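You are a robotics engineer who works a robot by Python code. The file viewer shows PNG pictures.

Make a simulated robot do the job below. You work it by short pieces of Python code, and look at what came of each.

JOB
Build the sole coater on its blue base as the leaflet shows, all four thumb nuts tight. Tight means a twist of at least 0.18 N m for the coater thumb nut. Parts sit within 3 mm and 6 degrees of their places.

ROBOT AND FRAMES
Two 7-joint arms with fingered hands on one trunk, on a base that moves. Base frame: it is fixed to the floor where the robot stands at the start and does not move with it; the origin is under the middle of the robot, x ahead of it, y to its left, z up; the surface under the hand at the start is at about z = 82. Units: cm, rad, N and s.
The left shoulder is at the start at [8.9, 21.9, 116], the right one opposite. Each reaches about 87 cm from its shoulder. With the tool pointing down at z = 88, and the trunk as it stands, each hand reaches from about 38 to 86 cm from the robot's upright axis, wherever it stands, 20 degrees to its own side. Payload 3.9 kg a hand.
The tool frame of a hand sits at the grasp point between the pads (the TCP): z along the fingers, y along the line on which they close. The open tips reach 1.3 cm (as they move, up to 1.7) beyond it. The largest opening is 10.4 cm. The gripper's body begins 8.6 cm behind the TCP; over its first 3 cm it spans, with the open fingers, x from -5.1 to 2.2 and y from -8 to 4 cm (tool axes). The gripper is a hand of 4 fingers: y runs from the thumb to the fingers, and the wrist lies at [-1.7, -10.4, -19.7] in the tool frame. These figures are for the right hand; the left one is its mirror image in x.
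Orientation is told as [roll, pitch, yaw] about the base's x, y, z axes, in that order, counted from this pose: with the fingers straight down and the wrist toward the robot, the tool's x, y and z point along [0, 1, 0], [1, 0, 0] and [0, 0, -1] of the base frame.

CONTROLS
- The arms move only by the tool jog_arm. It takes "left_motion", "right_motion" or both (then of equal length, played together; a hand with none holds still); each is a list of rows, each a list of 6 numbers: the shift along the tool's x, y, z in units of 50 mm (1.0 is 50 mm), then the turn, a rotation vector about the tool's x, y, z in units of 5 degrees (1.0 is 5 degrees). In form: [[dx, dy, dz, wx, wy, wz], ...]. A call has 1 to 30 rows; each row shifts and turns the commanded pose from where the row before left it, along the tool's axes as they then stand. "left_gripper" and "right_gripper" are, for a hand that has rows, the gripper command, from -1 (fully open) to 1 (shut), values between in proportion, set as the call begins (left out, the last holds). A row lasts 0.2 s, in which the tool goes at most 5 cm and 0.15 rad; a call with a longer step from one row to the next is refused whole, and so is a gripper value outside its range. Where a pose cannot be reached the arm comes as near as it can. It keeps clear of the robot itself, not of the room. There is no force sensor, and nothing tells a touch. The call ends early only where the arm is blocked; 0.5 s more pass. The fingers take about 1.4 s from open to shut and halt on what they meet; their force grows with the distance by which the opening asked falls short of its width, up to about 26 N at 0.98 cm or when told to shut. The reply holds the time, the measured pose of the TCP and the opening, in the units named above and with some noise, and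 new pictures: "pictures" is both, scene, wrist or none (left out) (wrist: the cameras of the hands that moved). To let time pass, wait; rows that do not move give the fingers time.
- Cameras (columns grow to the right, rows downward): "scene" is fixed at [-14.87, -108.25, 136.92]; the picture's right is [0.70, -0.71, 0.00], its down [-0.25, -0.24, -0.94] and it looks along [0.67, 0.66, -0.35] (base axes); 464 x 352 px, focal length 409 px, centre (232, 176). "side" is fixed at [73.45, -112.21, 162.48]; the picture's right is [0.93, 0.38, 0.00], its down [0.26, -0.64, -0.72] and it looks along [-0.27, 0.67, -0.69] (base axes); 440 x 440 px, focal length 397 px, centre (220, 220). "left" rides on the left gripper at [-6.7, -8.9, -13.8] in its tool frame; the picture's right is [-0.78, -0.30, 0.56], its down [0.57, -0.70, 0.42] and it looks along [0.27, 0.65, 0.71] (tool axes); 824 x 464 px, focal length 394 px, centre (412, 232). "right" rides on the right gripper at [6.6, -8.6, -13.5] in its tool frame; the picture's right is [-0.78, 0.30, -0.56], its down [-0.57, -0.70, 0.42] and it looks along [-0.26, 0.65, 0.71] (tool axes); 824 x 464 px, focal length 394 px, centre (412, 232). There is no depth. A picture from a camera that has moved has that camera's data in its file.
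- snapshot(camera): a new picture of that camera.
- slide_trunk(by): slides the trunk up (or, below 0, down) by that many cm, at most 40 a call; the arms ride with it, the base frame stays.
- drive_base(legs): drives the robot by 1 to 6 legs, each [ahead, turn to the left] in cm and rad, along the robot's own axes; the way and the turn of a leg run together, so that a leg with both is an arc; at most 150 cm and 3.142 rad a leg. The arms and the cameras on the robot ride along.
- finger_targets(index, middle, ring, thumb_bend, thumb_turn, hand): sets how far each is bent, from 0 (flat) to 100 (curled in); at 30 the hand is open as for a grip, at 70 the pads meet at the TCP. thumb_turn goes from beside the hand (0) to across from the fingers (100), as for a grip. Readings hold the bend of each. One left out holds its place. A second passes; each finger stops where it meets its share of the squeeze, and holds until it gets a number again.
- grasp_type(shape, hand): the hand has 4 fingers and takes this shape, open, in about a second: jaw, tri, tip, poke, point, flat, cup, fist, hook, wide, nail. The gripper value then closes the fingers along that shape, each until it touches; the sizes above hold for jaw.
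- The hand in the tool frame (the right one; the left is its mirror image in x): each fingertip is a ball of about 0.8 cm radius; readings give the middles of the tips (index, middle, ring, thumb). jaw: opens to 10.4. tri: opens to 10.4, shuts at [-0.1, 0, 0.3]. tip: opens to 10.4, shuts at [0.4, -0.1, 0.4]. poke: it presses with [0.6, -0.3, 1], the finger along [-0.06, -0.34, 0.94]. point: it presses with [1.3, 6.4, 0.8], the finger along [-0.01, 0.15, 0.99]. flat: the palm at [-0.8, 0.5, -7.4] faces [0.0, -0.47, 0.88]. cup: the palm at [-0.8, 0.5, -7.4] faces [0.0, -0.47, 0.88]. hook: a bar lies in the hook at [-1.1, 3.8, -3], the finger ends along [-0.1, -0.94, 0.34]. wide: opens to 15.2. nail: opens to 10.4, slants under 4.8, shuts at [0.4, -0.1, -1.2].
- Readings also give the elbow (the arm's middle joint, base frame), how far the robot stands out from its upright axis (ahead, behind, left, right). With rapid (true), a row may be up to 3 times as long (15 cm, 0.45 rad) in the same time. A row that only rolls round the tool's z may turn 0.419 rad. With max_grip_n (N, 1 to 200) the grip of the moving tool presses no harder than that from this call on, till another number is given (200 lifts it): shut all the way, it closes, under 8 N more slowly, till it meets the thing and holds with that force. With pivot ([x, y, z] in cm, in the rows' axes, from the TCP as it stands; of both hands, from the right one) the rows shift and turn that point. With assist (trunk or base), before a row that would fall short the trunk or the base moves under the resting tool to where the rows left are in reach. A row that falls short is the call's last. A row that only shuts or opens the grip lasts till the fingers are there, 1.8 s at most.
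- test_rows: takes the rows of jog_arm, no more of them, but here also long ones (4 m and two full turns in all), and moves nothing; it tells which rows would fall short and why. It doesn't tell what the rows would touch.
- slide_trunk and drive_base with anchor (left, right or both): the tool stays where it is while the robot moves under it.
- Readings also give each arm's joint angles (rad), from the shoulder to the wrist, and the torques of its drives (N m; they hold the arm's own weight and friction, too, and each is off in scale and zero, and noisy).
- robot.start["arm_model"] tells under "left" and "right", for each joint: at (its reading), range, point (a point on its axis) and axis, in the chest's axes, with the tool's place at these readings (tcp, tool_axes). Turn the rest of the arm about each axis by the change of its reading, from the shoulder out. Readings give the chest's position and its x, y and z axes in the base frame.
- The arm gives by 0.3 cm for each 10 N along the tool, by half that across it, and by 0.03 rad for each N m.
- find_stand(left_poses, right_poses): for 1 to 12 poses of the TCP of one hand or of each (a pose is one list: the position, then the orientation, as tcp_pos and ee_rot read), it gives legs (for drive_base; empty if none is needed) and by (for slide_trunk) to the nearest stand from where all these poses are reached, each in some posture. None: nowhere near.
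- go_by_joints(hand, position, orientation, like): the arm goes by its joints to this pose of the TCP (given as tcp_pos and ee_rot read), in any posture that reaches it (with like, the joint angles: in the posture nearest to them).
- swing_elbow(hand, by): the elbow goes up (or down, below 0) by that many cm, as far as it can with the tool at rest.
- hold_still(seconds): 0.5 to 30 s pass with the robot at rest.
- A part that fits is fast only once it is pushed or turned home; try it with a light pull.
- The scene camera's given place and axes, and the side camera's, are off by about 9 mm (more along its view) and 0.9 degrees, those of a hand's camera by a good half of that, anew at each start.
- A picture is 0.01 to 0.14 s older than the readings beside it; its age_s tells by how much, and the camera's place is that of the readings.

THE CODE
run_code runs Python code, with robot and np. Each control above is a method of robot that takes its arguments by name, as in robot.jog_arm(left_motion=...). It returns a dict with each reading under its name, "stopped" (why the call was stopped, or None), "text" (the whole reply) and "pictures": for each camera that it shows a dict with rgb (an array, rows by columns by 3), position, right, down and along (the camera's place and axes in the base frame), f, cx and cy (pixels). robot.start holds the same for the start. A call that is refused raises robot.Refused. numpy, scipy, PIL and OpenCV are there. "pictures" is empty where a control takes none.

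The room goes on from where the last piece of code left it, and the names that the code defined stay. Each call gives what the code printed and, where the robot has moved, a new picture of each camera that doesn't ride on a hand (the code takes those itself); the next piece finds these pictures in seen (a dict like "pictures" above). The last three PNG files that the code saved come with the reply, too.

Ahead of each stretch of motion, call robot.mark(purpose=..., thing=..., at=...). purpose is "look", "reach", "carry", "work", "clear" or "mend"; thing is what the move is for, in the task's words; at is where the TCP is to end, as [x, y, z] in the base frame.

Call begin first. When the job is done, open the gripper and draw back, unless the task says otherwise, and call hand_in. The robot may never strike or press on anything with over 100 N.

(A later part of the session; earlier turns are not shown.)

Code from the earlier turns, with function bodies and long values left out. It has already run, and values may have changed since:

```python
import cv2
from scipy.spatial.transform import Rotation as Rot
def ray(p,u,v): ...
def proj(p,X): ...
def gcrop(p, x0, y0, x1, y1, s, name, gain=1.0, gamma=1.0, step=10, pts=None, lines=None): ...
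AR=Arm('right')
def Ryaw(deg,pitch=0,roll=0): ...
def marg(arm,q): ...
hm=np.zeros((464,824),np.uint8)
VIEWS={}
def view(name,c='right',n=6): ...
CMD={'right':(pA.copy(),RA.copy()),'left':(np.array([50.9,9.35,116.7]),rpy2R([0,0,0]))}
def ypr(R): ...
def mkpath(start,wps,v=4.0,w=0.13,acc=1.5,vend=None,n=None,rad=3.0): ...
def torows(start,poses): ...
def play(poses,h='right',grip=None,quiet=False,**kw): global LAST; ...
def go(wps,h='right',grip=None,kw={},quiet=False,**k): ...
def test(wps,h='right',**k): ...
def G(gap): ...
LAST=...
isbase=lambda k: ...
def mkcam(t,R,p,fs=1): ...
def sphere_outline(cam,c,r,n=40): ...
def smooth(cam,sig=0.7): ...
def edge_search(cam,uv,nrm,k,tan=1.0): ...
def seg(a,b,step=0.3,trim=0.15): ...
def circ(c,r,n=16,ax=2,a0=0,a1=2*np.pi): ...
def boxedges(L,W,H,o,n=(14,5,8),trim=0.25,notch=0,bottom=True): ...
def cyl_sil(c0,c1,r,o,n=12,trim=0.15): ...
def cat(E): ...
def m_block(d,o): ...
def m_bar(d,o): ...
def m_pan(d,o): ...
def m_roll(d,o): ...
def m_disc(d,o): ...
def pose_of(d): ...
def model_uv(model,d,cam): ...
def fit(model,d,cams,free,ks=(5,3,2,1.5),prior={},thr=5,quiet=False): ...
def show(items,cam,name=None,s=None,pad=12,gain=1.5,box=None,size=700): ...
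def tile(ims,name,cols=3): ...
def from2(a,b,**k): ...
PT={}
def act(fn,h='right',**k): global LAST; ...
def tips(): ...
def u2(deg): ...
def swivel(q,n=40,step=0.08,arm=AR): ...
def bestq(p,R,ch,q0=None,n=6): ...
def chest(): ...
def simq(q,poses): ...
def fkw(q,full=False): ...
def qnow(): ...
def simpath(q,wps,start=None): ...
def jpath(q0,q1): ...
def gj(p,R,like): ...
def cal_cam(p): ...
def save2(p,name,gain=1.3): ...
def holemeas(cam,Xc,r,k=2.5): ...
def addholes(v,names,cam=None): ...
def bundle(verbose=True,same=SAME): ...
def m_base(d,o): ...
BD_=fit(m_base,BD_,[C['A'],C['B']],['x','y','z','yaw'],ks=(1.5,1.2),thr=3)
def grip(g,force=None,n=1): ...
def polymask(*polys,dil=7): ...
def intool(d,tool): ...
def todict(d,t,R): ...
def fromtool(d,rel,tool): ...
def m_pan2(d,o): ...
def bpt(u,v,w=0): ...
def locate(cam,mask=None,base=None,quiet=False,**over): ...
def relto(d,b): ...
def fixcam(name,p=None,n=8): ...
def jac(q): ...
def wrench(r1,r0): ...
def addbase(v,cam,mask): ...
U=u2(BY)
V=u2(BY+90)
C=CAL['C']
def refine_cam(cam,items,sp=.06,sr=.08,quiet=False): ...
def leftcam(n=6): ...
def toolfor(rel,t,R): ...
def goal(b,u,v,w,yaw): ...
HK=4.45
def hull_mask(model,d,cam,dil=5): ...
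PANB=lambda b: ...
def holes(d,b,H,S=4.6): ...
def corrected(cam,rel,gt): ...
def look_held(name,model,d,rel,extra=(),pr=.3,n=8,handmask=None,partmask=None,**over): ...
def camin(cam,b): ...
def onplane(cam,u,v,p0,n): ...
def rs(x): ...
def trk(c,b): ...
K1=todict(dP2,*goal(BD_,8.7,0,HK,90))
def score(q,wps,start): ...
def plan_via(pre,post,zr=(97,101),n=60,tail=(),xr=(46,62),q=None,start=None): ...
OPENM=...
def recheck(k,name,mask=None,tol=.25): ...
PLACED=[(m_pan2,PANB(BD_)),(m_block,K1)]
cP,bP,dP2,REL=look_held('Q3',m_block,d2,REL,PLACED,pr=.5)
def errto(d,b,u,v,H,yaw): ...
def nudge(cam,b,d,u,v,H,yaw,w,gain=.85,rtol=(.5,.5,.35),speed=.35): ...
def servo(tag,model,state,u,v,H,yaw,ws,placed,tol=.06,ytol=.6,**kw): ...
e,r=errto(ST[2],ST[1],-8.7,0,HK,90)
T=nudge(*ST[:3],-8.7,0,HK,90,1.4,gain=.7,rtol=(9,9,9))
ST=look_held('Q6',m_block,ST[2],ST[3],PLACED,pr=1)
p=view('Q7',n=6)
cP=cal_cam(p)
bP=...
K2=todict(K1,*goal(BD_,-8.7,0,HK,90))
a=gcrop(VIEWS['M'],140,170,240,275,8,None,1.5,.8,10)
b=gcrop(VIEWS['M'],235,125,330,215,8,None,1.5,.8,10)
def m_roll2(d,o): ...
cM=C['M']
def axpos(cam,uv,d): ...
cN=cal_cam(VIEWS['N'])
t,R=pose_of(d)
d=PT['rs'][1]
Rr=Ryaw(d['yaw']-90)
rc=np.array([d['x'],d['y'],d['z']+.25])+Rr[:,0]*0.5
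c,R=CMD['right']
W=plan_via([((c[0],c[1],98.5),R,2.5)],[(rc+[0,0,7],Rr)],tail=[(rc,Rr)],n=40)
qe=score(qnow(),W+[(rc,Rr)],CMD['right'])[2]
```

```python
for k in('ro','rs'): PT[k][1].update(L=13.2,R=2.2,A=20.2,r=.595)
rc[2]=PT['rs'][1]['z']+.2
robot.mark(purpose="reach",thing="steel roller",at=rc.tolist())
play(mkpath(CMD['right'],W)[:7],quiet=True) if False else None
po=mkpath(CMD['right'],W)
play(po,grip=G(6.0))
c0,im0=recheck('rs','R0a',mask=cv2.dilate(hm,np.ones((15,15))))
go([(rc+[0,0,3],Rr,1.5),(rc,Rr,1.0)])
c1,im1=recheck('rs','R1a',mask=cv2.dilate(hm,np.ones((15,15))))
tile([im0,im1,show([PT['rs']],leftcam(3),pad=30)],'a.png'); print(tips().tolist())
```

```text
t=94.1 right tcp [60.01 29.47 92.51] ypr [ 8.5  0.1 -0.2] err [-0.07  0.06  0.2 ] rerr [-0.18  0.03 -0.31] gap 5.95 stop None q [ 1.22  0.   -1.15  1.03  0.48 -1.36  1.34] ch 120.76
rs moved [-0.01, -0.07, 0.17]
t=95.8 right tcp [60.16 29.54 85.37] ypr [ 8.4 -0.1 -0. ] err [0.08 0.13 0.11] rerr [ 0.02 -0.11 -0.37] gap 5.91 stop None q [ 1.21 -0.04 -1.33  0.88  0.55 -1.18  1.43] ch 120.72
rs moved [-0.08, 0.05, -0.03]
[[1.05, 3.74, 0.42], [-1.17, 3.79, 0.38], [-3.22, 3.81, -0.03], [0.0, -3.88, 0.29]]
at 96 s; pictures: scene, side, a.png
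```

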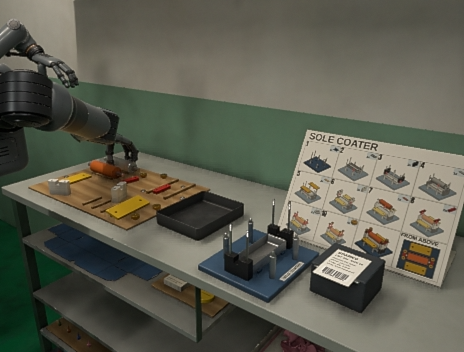

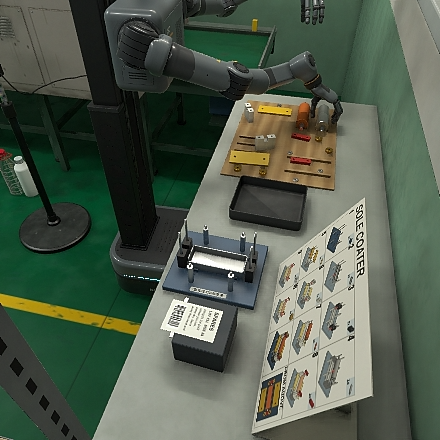

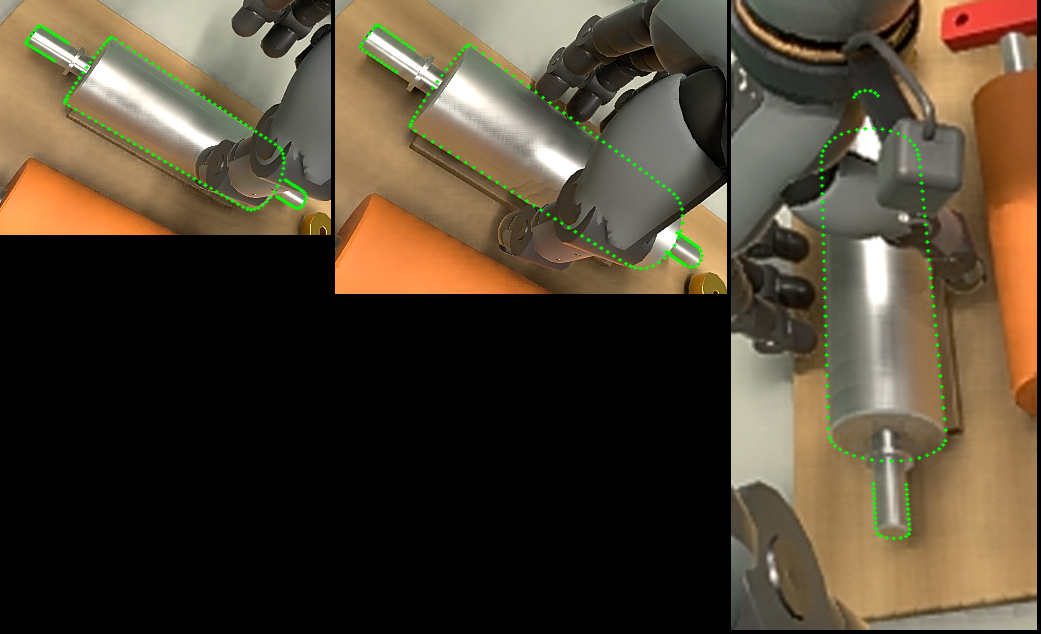

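```python
c,R=CMD['right']; play([(c-[0,0,.2],R)],quiet=True)
grip(1,24); r0=LAST
RM=[(368,385),(385,365),(430,345),(445,320),(470,285),(500,240),(560,222),(824,222),(824,464),(640,464),(600,340),(535,400),(515,418),(470,410),(440,425),(380,412)]
RMk=polymask(RM,[(405,255),(440,200),(540,140),(600,150),(600,300),(470,300)])
p=view('R2',n=4); cO=cal_cam(p); cO['mask']=RMk
d2=fit(m_roll2,dict(PT['rs'][1],ry=0),[cO],['x','y','z','yaw','ry'],ks=(5,3,2,1.5),prior=dict(z=.05,ry=.3)); REL=intool(d2,cO['tool']); print(REL)
robot.mark(purpose="carry",thing="steel roller",at=bpt(0,0,4).tolist())
go([(c+[0,0,6],R)],v=1.0,acc=.6)
print(wrench(LAST,r0)[0],tips().tolist())
p=view('R3',n=6); cO=cal_cam(p); cO['mask']=RMk; cO=refine_cam(cO,[PT['ro'],PT['n4']]); cL=leftcam()
d3=fit(m_roll2,fromtool(d2,REL,cO['tool']),[cO],['x','y','z','yaw','ry'],ks=(6,4,3,2,1.5,1.2)); print(intool(d3,cO['tool']))
tile([show([(m_roll2,d3)],cO,size=1000),show([(m_roll2,d3)],cL,pad=30)],'a.png')
```

```text
t=98.7 right tcp [60.2  29.31 85.13] ypr [ 8.4 -0.1 -0. ] err [ 0.12 -0.1   0.07] rerr [ 0.02 -0.11 -0.37] gap 3.61 stop None q [ 1.22 -0.03 -1.36  0.88  0.57 -1.17  1.44] ch 120.74
 tips [[0.91, 2.58, 0.39], [-1.1, 2.59, 0.48], [-3.27, 2.69, 0.08], [-0.04, -2.75, 0.34]] [56.0, 56.0, 55.0, 59.0, 100.0]
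x=60.14(0.01) y=28.78(0.01) z=85.02(0.01) yaw=98.78(0.07) ry=-0.03(0.10) n [86] rms 0.14
(array([-0.593, -0.074,  0.133]), array([[ 1.   , -0.006, -0.001],
       [-0.006, -1.   ,  0.001],
       [-0.001, -0.001, -1.   ]]))
t=100.7 right tcp [60.2  29.46 91.39] ypr [ 8.4 -0.1 -0. ] err [0.12 0.05 0.13] rerr [ 0.02 -0.11 -0.37] gap 3.46 stop None q [ 1.29  0.05 -1.28  1.04  0.61 -1.3   1.42] ch 120.68
[ 2.096  7.24  -7.98  -1.252  0.269 -0.688] [[0.91, 2.58, 0.39], [-1.1, 2.59, 0.48], [-3.27, 2.69, 0.08], [-0.04, -2.75, 0.34]]
cam shift [ 0.04  0.01 -0.08] [0.06 0.02 0.14]
x=60.17(0.01) y=28.97(0.01) z=91.17(0.01) yaw=98.75(0.07) ry=-0.26(0.10) n [94] rms 0.17
(array([-0.514, -0.114,  0.131]), array([[ 1.   , -0.004, -0.004],
       [-0.003, -1.   ,  0.001],
       [-0.004, -0.001, -1.   ]]))
at 101 s; pictures: scene, side, a.png
```

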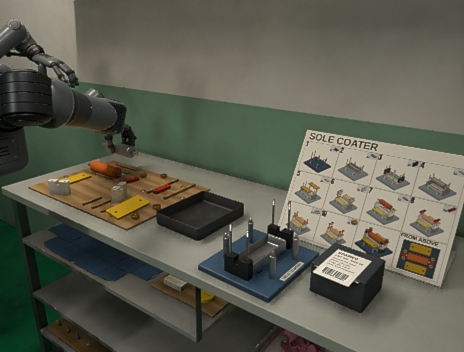

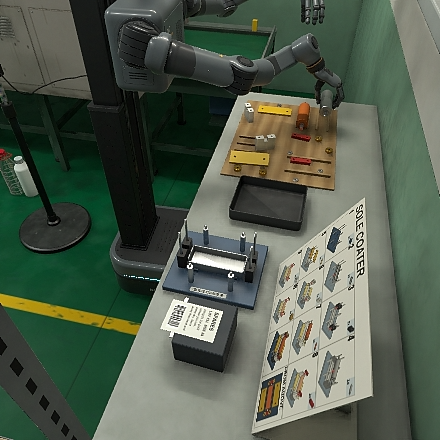

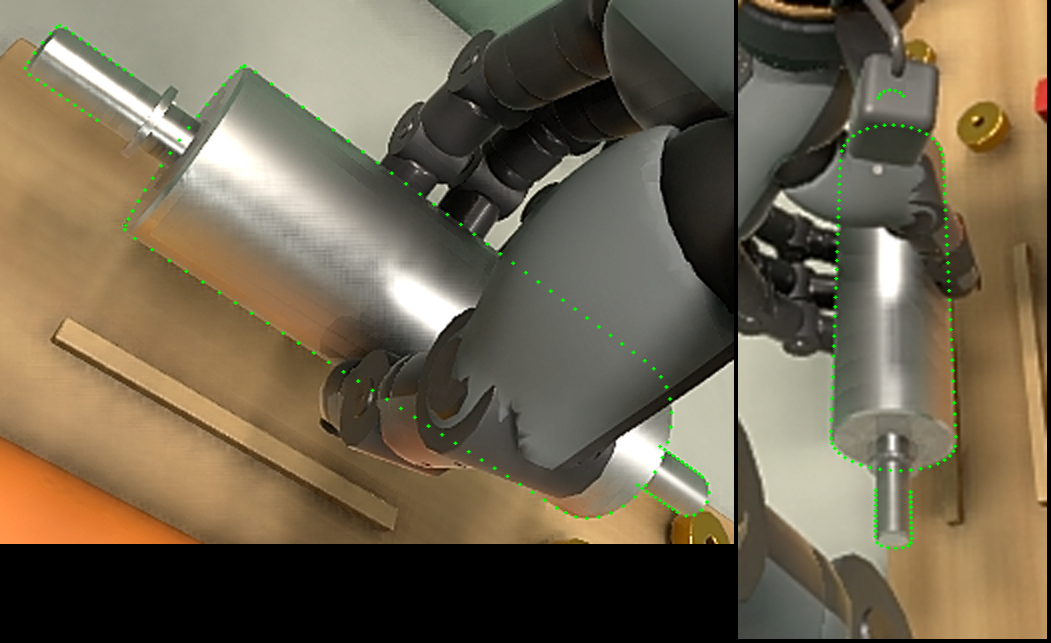

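```python
REL=intool(d3,cO['tool'])
tg=toolfor(REL,*goal(BD_,0,0,5.8,180)); print(tg[0],ypr(tg[1]))
up=np.array([tg[0][0],tg[0][1],99.0])
W=plan_via([],[(up+[.5,9,0],tg[1],3.2),(up,tg[1],2.5),(tg[0],tg[1],1.5)],tail=[(tg[0]-[0,0,2],tg[1])],n=30,zr=(97,100),xr=(50,60))
go(W,v=3.5,acc=1.0)
HANDR=polymask(RM,[(405,255),(440,190),(470,170),(530,143),(560,142),(680,185),(824,255),(600,300),(470,300)])
def look_roll(name,d,rel,placed):
    p=view(name,n=8); c=cal_cam(p); e=fromtool(d,rel,c['tool']); c['mask']=RMk
    body=dict(e,A=13.3); mk=HANDR|hull_mask(m_roll2,body,c)
    t,R=pose_of(e); ax=proj(c,np.array([t-R[:,0]*10.1,t+R[:,0]*10.1])); cv2.line(mk,tuple(ax[0].astype(int).tolist()),tuple(ax[1].astype(int).tolist()),1,44)
    for m_,d_ in placed: mk=mk|hull_mask(m_,d_,c,3)
    b=locate(c,mk)
    e2=fit(m_roll2,e,[c],['x','y','z','yaw','ry'],ks=(2.5,1.5,1.2),prior=dict(x=.1,y=.1,z=.03,yaw=.4,ry=.5))
    return c,b,e2,intool(e2,c['tool'])
ST=look_roll('R4',d3,REL,PLACED); print(errto(ST[2],ST[1],0,0,0,180),ST[3][0]); trk(*ST[:2])
def onbase(items,b):
    return [(m_,fromtool(d_,intool(d_,pose_of(BD_)),pose_of(b))) for m_,d_ in items]
show([(m_roll2,ST[2]),(m_base,ST[1])]+onbase(PLACED[1:],ST[1]),ST[0],'a.png',box=(100,20,660,464),s=3,gain=1.5)
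```

```text
[ 48.966 -52.367  89.509] [96.72  -0.054 -0.215]
via [ 57.3 -13.6  97.4] 83.0 marg 0.25 [ 0.52  1.63 -1.    1.05  2.51 -1.49 -2.11] 33
t=109.0 right tcp [ 48.99 -52.42  89.51] ypr [96.8 -0.1 -0.2] err [ 0.02 -0.05  0.  ] rerr [0.05 0.05 0.11] gap 3.48 stop None q [ 0.52  1.68 -0.98  1.1   2.52 -1.5  -2.09] ch 120.61
x=49.46(0.00) y=-52.43(0.00) z=83.49(0.01) yaw=6.84(0.02) rx=-0.04(0.04) ry=-0.08(0.03) n [179] rms 0.23
x=49.53(0.01) y=-52.48(0.01) z=89.32(0.02) yaw=-173.54(0.10) ry=0.05(0.16) n [62] rms 0.31
(array([ 0.076, -0.067,  5.826]), array([ 0.055,  0.022, -0.385])) [-0.529 -0.138  0.161]
true-cmd [ 0.066 -0.038  0.058] [0.04 0.11 0.18]
at 109 s; pictures: scene, side, a.png
```

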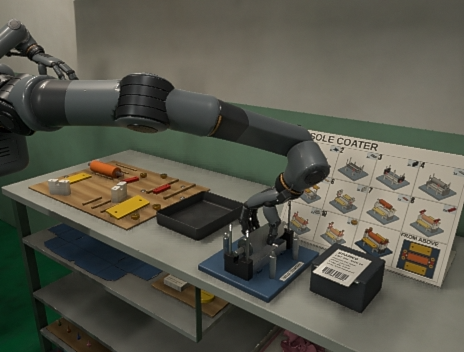

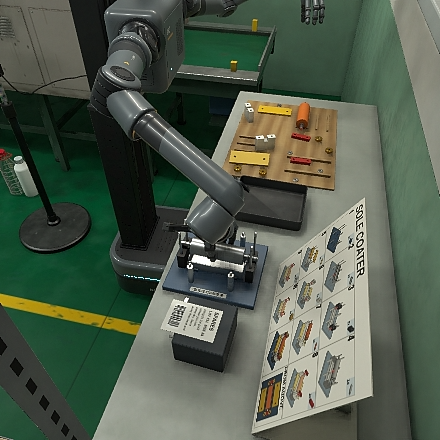

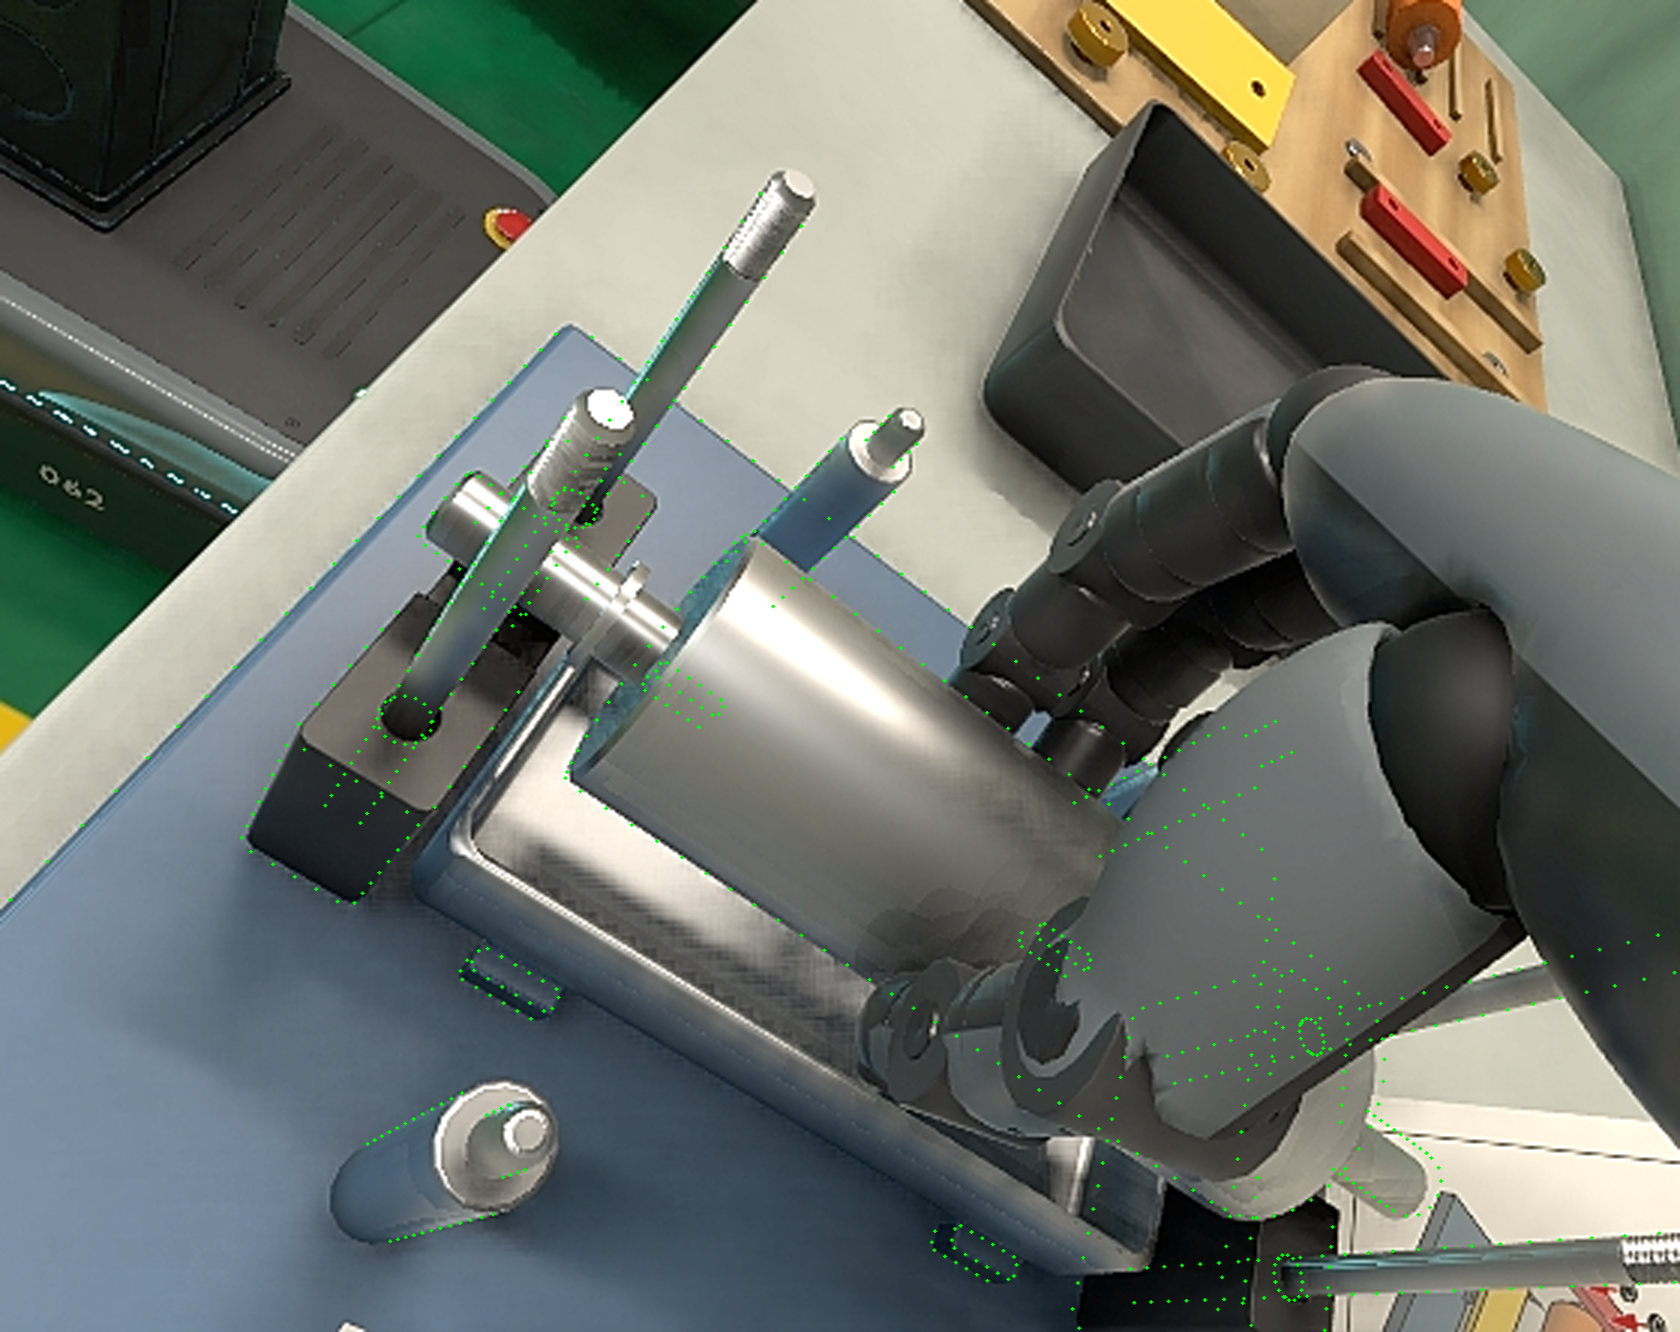

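```python
c_,b_,d_,_=ST
mk=RMk.copy(); t,R=pose_of(b_); ax=proj(c_,np.array([t+R@[-8.7,-2.3,4],t+R@[-8.7,-2.3,12]])); cv2.line(mk,tuple(ax[0].astype(int).tolist()),tuple(ax[1].astype(int).tolist()),1,26); 
RM2=[(385,350),(400,338),(430,342),(445,320),(470,285),(500,240),(560,222),(824,222),(824,464),(660,464),(620,330),(600,330),(530,392),(500,402),(480,400),(440,398),(395,385)]
mk=polymask(RM2,[(412,245),(440,200),(540,140),(600,150),(600,300),(470,300)],dil=5); cv2.line(mk,tuple(ax[0].astype(int).tolist()),tuple(ax[1].astype(int).tolist()),1,26)
c_['mask']=mk
e=dict(d_); e=fit(m_roll2,e,[c_],['x','y','z','yaw','ry'],ks=(8,6,4,3,2,1.5,1.2),prior=dict(z=.15))
print(errto(e,b_,0,0,0,180),intool(e,c_['tool'])[0],tips().tolist())
cc=dict(c_); cc['mask']=None
kb=fit(m_block,onbase(PLACED[2:],b_)[0][1],[cc],['x','y','yaw'],ks=(2.5,2,1.5)); print(errto(kb,b_,-8.7,0,HK,90))
tile([show([(m_roll2,e),(m_block,kb)],c_,box=(170,160,380,330),s=5,gain=1.5),show([(m_roll2,e)],c_,box=(460,330,600,450),s=5,gain=1.3)],'a.png')
```

```text
x=49.54(0.00) y=-52.49(0.01) z=89.24(0.01) yaw=-173.68(0.07) ry=-1.18(0.11) n [92] rms 0.18
(array([ 0.082, -0.076,  5.745]), array([ 0.06 ,  1.26 , -0.523])) [-0.535 -0.147  0.242] [[0.91, 2.58, 0.39], [-1.1, 2.59, 0.48], [-3.19, 2.61, 0.05], [-0.04, -2.75, 0.34]]
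x=40.84(0.00) y=-53.37(0.01) yaw=96.49(0.08) n [77] rms 0.34
(array([0.041, 0.085, 0.   ]), array([-0.   ,  0.   , -0.353]))
at 109 s; pictures: a.png
```

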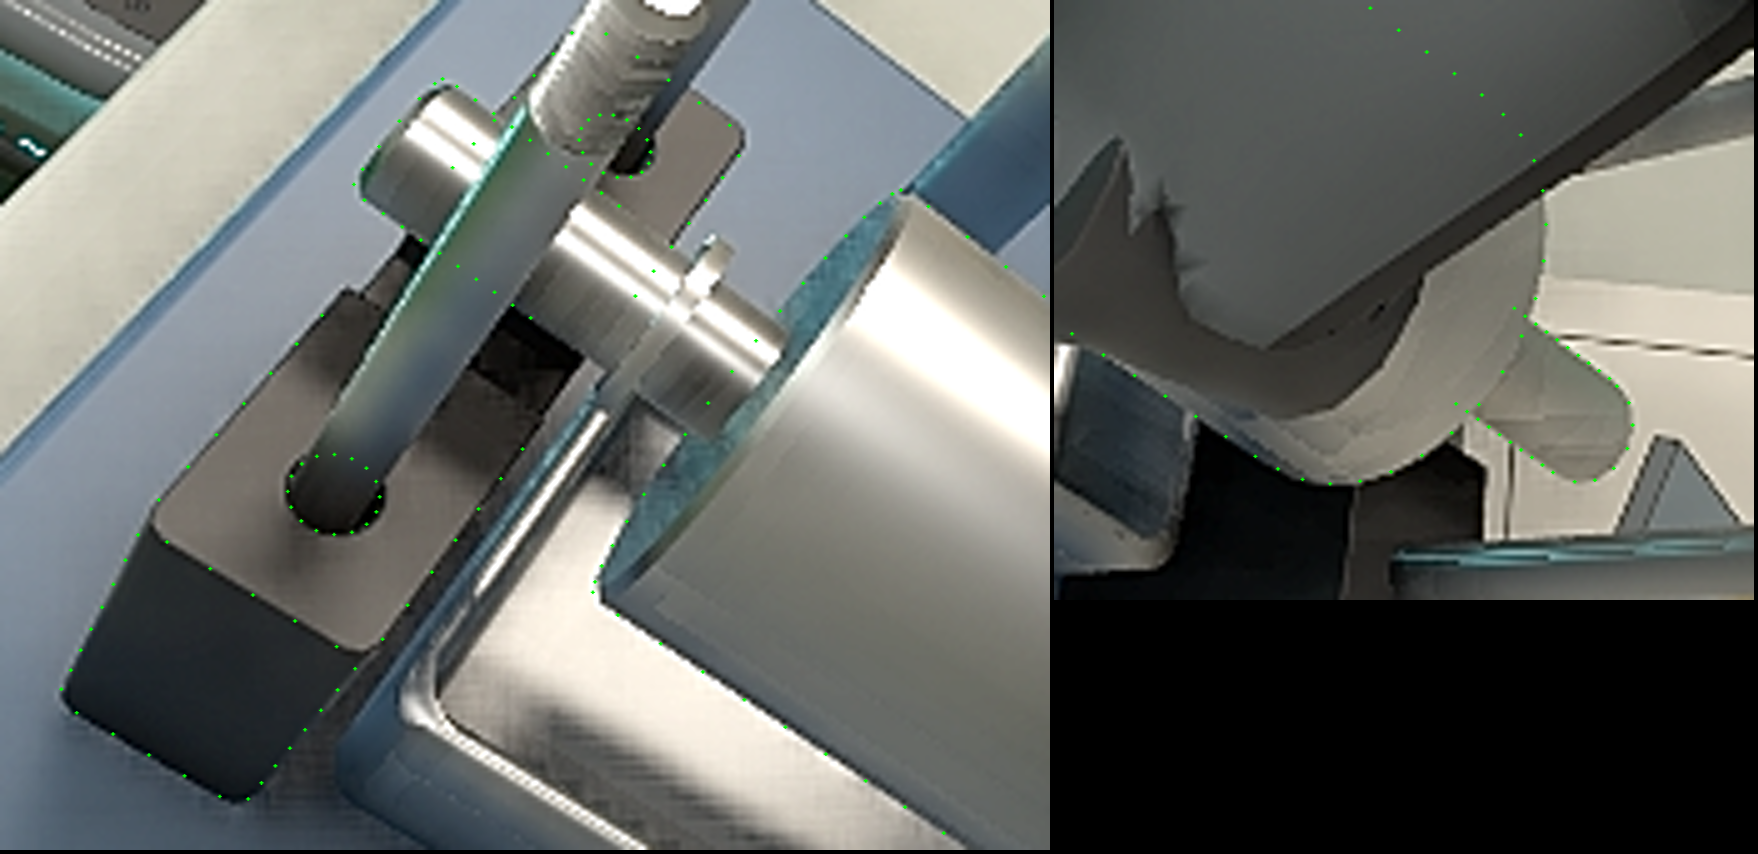

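```python
RMk=polymask(RM2,[(412,245),(440,200),(540,140),(600,150),(600,300),(470,300)],dil=5)
HANDR=polymask(RM2,[(412,245),(440,190),(470,170),(530,143),(560,142),(680,185),(824,255),(600,300),(470,300)])
def look_roll(name,d,rel,placed,**over):
    p=view(name,n=8); c=cal_cam(p); e=fromtool(d,rel,c['tool'])
    body=dict(e,A=13.3); mk=HANDR|hull_mask(m_roll2,body,c)
    t,R=pose_of(e); ax=proj(c,np.array([t-R[:,0]*10.1,t+R[:,0]*10.1])); cv2.line(mk,tuple(ax[0].astype(int).tolist()),tuple(ax[1].astype(int).tolist()),1,44)
    for m_,d_ in placed: mk=mk|hull_mask(m_,d_,c,3)
    b=locate(c,mk,quiet=True,**over)
    mk=RMk.copy(); t,R=pose_of(b); ax=proj(c,np.array([t+R@[-8.7,-2.3,4],t+R@[-8.7,-2.3,12]])); cv2.line(mk,tuple(ax[0].astype(int).tolist()),tuple(ax[1].astype(int).tolist()),1,26); c['mask']=mk
    e2=fit(m_roll2,e,[c],['x','y','z','yaw','ry'],ks=(7,5,3,2,1.5,1.2),prior=dict(z=.15),quiet=True)
    return c,b,e2,intool(e2,c['tool'])
ST=(c_,b_,e,intool(e,c_['tool']))
go([nudge(*ST[:3],0,0.03,0,179.65,5.5,gain=1,rtol=(9,.5,.35))],v=.35)
ST=look_roll('R5',ST[2],ST[3],PLACED); er=errto(ST[2],ST[1],0,0.03,0,179.65); print(er,ST[3][0]); trk(*ST[:2])
if abs(er[0][0])<.07 and abs(er[0][1])<.12:
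    go([nudge(*ST[:3],0,0.03,0,179.65,4.75,gain=.5,rtol=(9,9,9))],v=.3)
    ST=look_roll('R6',ST[2],ST[3],PLACED); er=errto(ST[2],ST[1],0,0.03,0,179.65); print(er,ST[3][0]); trk(*ST[:2])
show([(m_roll2,ST[2])],ST[0],'a.png',box=(150,130,620,464),s=3,gain=1.5)
```

```text
t=109.6 right tcp [ 48.83 -52.27  89.33] ypr [96.8 -0.2 -1.3] err [-0.04  0.    0.08] rerr [0.15 0.23 0.11] gap 3.48 stop None q [ 0.5   1.69 -0.98  1.11  2.54 -1.48 -2.11] ch 120.61
(array([-0.066,  0.026,  5.53 ]), array([ 0.177,  0.262, -0.14 ])) [-0.534 -0.15   0.24 ]
true-cmd [-0.003 -0.017  0.088] [0.13 0.29 0.17]
t=110.4 right tcp [ 48.87 -52.26  88.42] ypr [96.8 -0.3 -1.3] err [-0.03  0.02 -0.05] rerr [0.26 0.25 0.11] gap 3.48 stop None q [ 0.5   1.68 -0.98  1.1   2.54 -1.47 -2.11] ch 120.61
(array([-0.074,  0.063,  4.751]), array([ 0.24 ,  1.299, -0.139])) [-0.542 -0.162  0.233]
true-cmd [-0.059  0.039  0.082] [0.18 0.31 0.12]
at 110 s; pictures: scene, side, a.png
```

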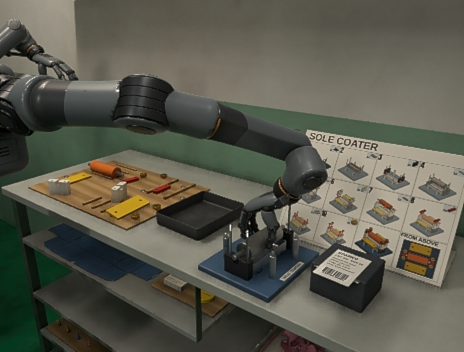

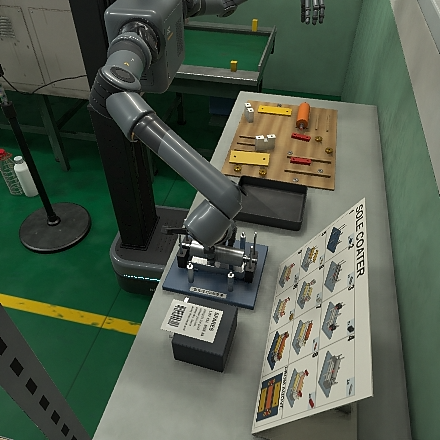

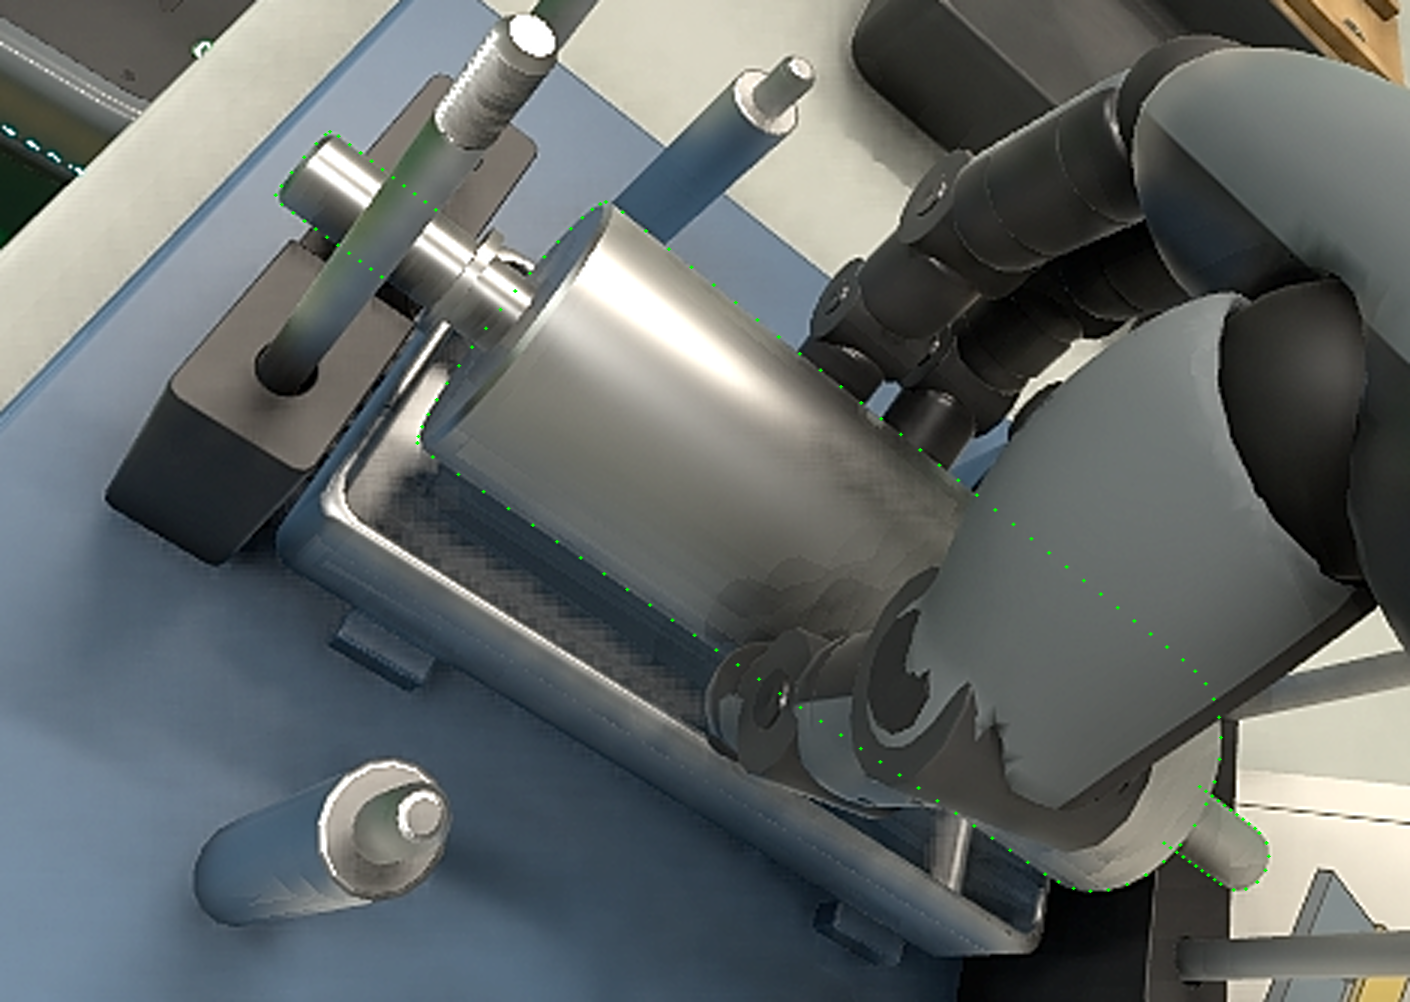

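```python
c,R=CMD['right']; r0=LAST
go([(c+0.10*U-0.03*V+[0,0,.05],R),(c+0.09*U-0.04*V+[0,0,-.55],R)],v=.2)
ST=look_roll('R7',ST[2],ST[3],PLACED); er=errto(ST[2],ST[1],0,0.03,0,179.65); print(er,ST[3][0]); trk(*ST[:2]); print(LAST['right_joint torques'],r0['right_joint torques'])
show([(m_roll2,ST[2])],ST[0],'a.png',box=(150,130,620,464),s=3,gain=1.5)
```

```text
t=111.6 right tcp [ 49.02 -52.22  87.99] ypr [97.  -0.2 -1.3] err [0.02 0.09 0.07] rerr [0.15 0.23 0.28] gap 3.46 stop None q [ 0.5   1.66 -0.98  1.09  2.53 -1.47 -2.12] ch 120.61
(array([-0.01 ,  0.048,  4.186]), array([0.246, 1.613, 0.222])) [-0.541 -0.167  0.247]
true-cmd [-0.088  0.064  0.081] [0.19 0.36 0.24]
[10.08, 17.03, 8.64, -2.7, 0.6, -0.37, 0.12] [10.49, 17.11, 8.8, -2.77, 0.4, -0.45, 0.19]
at 112 s; pictures: scene, side, a.png
```

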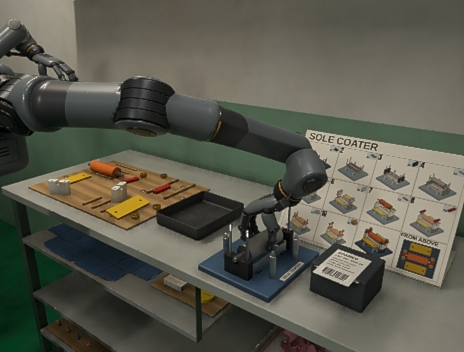

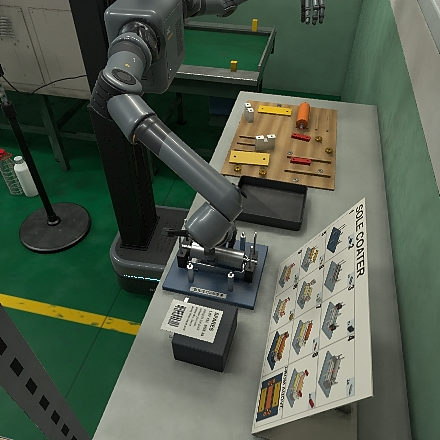

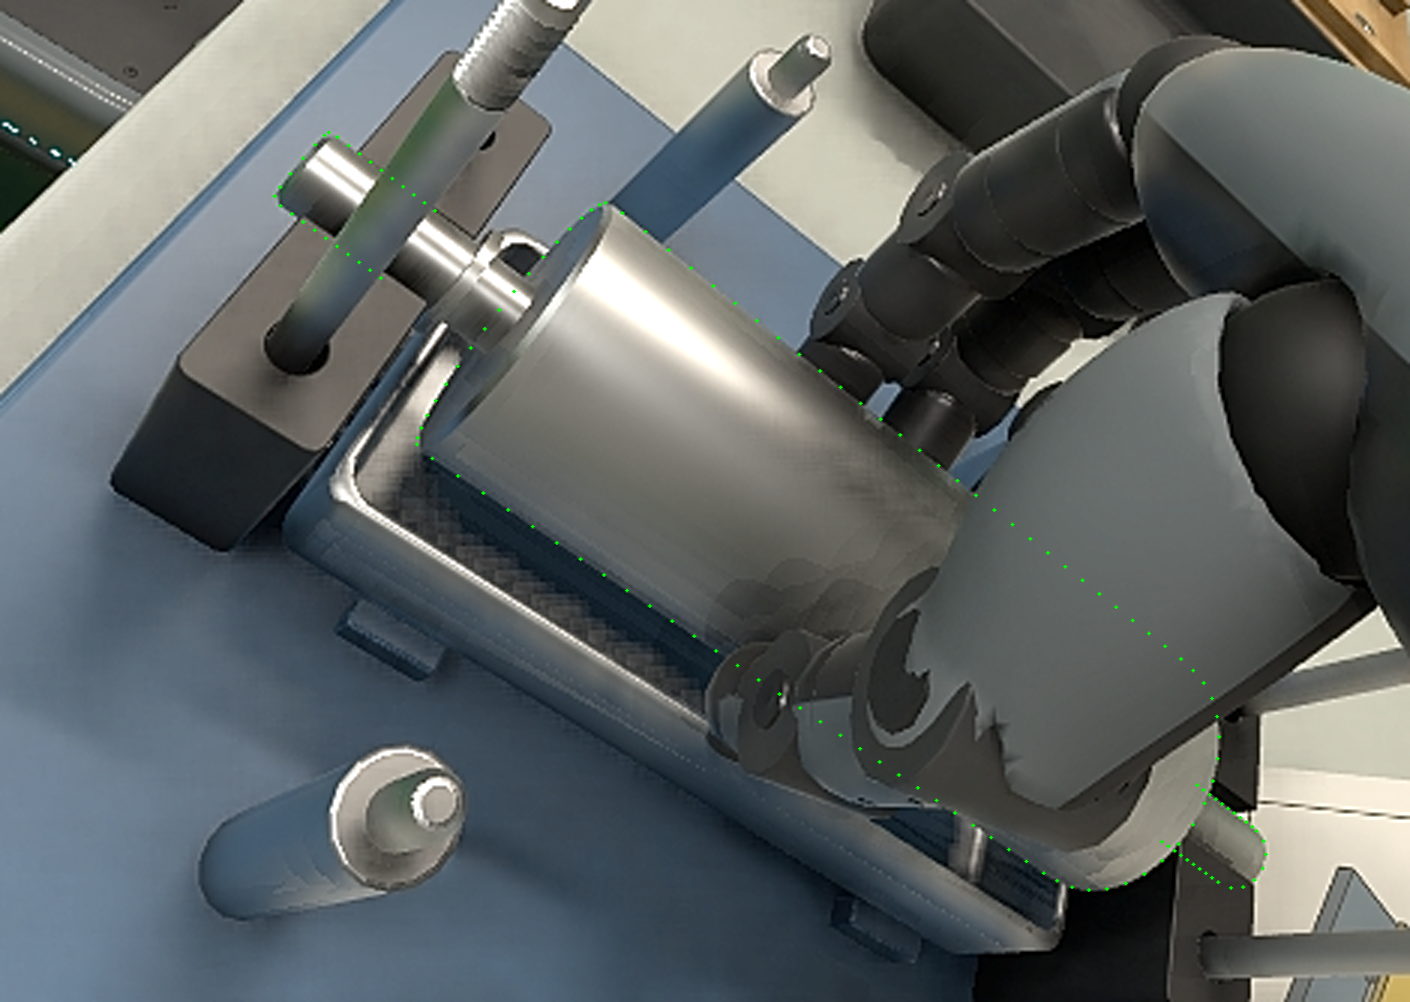

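```python
go([nudge(*ST[:3],0,0.05,0,179.8,3.87,gain=.3,rtol=(9,.5,9))],v=.2)
ST=look_roll('R8',ST[2],ST[3],PLACED); er=errto(ST[2],ST[1],0,0,0,180); print(er,ST[3][0])
robot.mark(purpose="clear",thing="steel roller",at=bpt(-.5,0,15).tolist())
grip(G(6.0))
RMk0=RMk; RMk=RMk|polymask(RM)
S2=look_roll('R9',ST[2],ST[3],PLACED); print(errto(S2[2],S2[1],0,0,0,180)); RMk=RMk0
show([(m_roll2,S2[2])],S2[0],'a.png',box=(150,130,620,464),s=3,gain=1.5)
```

```text
t=112.2 right tcp [ 48.87 -52.17  87.67] ypr [96.8 -0.1 -3.2] err [-0.12  0.15  0.08] rerr [ 0.06 -0.06  0.05] gap 3.46 stop None q [ 0.47  1.68 -0.98  1.11  2.56 -1.43 -2.15] ch 120.62
(array([0.01 , 0.073, 3.92 ]), array([ 0.056,  0.054, -0.227])) [-0.537 -0.165  0.228]
t=114.3 right tcp [ 48.99 -52.22  87.65] ypr [96.5 -0.1 -3.3] err [-0.    0.1   0.06] rerr [ 0.02 -0.18 -0.24] gap 6.0 stop None q [ 0.47  1.67 -0.98  1.1   2.56 -1.43 -2.15] ch 120.62
 tips [[0.94, 3.72, 0.44], [-1.08, 3.8, 0.39], [-3.29, 3.81, 0.0], [0.01, -3.87, 0.27]] [47.0, 47.0, 47.0, 47.0, 100.0]
(array([0.008, 0.059, 3.901]), array([ 0.005,  0.075, -0.213]))
at 114 s; pictures: scene, side, a.png
```

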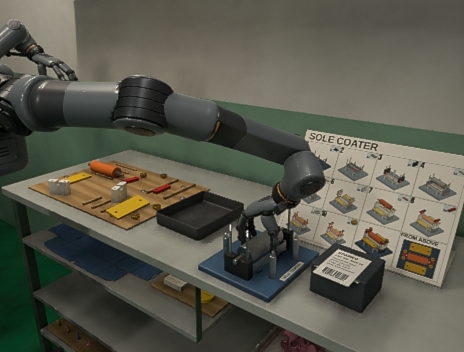

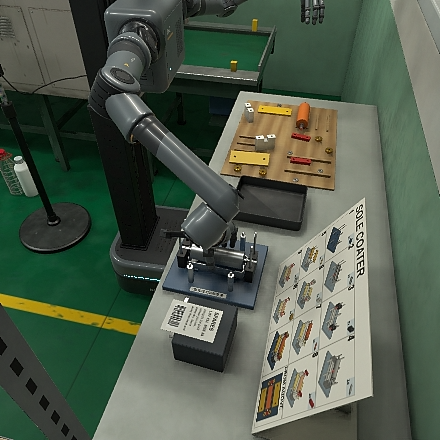

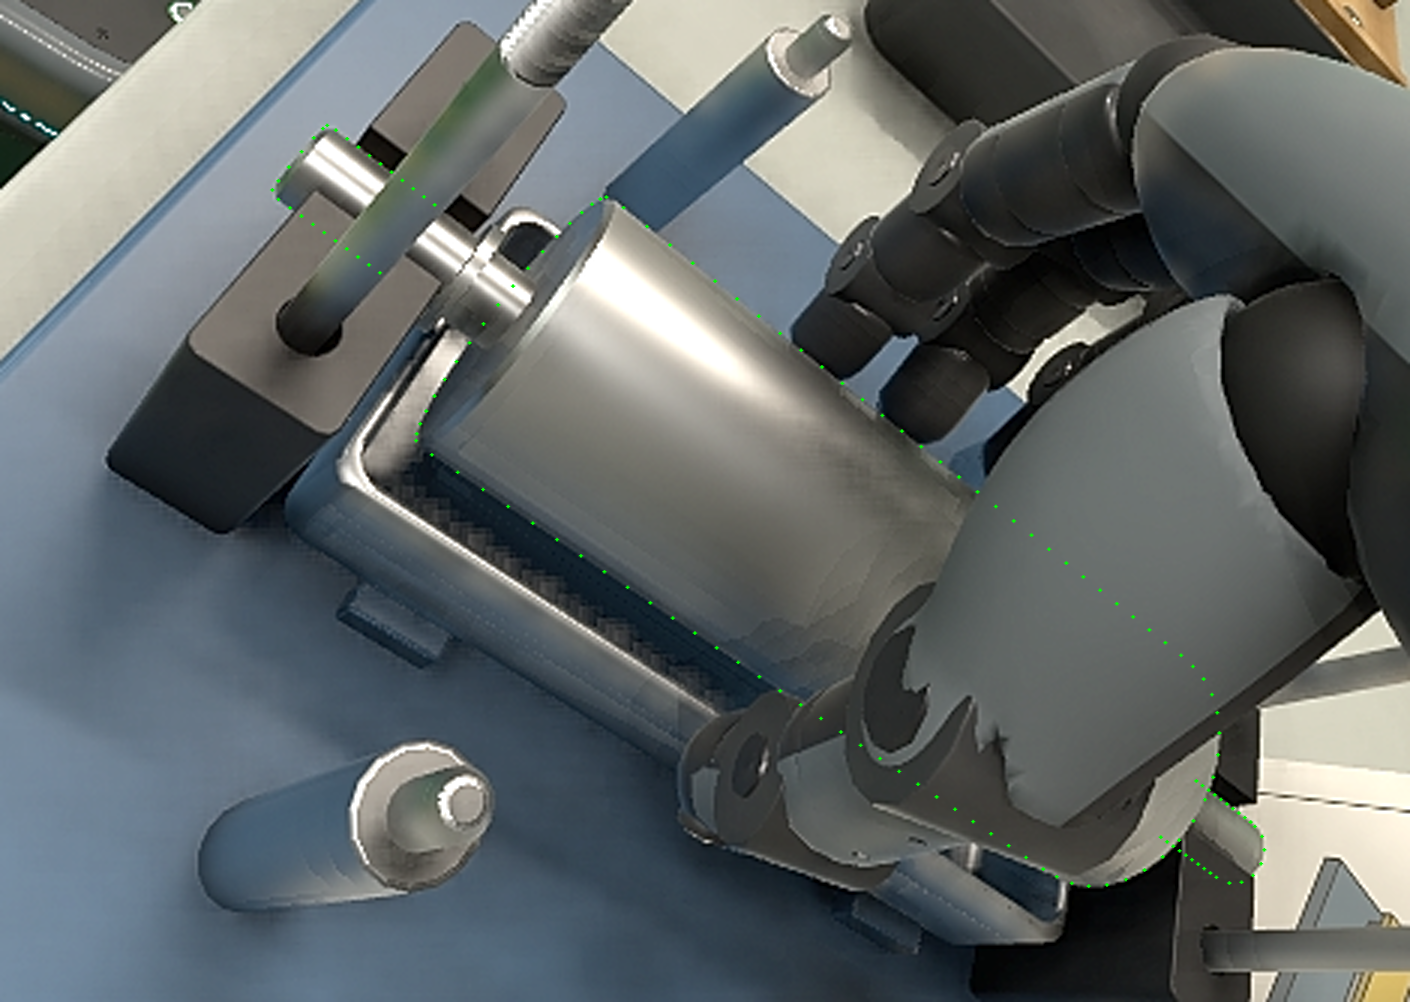

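```python
RS=todict(PT['rs'][1],*goal(BD_,0,0.05,3.9,180)); RSB=dict(RS,A=13.3)
K2=todict(K1,*goal(BD_,-8.68,0.07,HK,89.7)); PLACED=[(m_pan2,PANB(BD_)),(m_block,K1),(m_block,K2),(m_roll2,RSB)]
d=PT['y1'][1]; print({k:round(v,2) for k,v in d.items()})
Ry=Ryaw(d['yaw']+90,-11); yc=np.array([d['x'],d['y'],84.72])-0.04*u2(d['yaw']+90)
c,R=CMD['right']
W=plan_via([((c[0],c[1],98.5),Ryaw(96.7),2.5)],[(yc+[0,0,7.5],Ry)],tail=[(yc,Ry)],n=40,zr=(95,99)); test(W+[(yc,Ry)])
```

```text
{'x': 42.11, 'y': -5.58, 'z': 84.36, 'yaw': 12.29, 'L': 13.2, 'W': 5.2, 'H': 0.7, 'S': 10, 'r': 0.4, 'rx': 13.77, 'ry': -0.99}
via [ 60.5 -35.2  96.1] 99.0 marg 0.23 [ 0.64  1.43 -1.07  2.2   2.01 -0.66 -1.09] 22
every row is in reach
right fingertips at the last pose, as now bent (base frame): [[40.3, -2.1, 85.1], [42.3, -1.6, 85.1], [44.5, -1.2, 85.5], [42.9, -9.2, 83.7]]
at 114 s; pictures: scene, side
```

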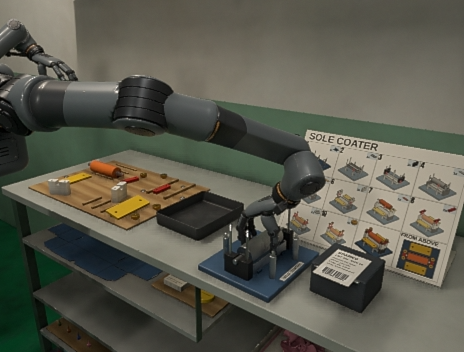

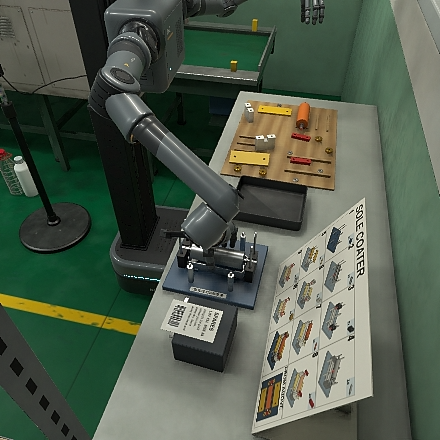

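```python
def score(q,wps,start):
    po=mkpath(start,wps,v=4,w=.13); Q,E=simq(q,po); m=min(marg(AR,x) for x in Q)
    Pp=np.array([p for p,_ in po]); L=np.linalg.norm(np.diff(Pp,axis=0),axis=1).sum()
    return min(m,.16)-E.max()*20-max(0,Q[:,1].max()-1.8)*.5-max(0,Q[:,5].max()+.4)*.5-L*.004-len(po)*.002,m,Q[-1],len(po)
W=plan_via([((c[0],c[1],98.5),Ryaw(96.7),2.5)],[(yc+[0,0,7.5],Ry)],tail=[(yc,Ry)],n=40,zr=(97.5,99),xr=(44,56))
po=mkpath(CMD['right'],W+[(yc,Ry)]); t_=robot.test_rows(right_motion=torows(CMD['right'],po)); print(t_['text'])
assert 'every row' in t_['text']
robot.mark(purpose="reach",thing="yellow plate",at=yc.tolist())
go(W)
act('grasp_type',shape='tri',hand='right')
c0,im0=recheck('y1','S0',mask=cv2.dilate(hm,np.ones((9,9))))
show([PT[k] for k in('y1','n1','n2','h1')],c0,'a.png',box=(0,0,824,464),s=2,gain=1.2)
```

```text
via [ 54.5 -35.5  97.8] 98.0 marg 0.22 [ 0.63  1.42 -1.05  2.2   2.   -0.66 -1.09] 21
every row is in reach
right fingertips at the last pose, as now bent (base frame): [[40.3, -2.1, 85.1], [42.3, -1.6, 85.1], [44.5, -1.2, 85.5], [42.8, -9.2, 83.7]]
t=118.5 right tcp [41.91 -5.34 92.25] ypr [102.  -10.9   0.1] err [-0.2   0.28  0.03] rerr [-0.12  0.03 -0.3 ] gap 6.0 stop None q [ 0.73  1.57 -0.97  2.32  2.14 -0.72 -1.  ] ch 120.43
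y1 moved [0.02, 0.01, -0.28]
at 119 s; pictures: scene, side, a.png
```

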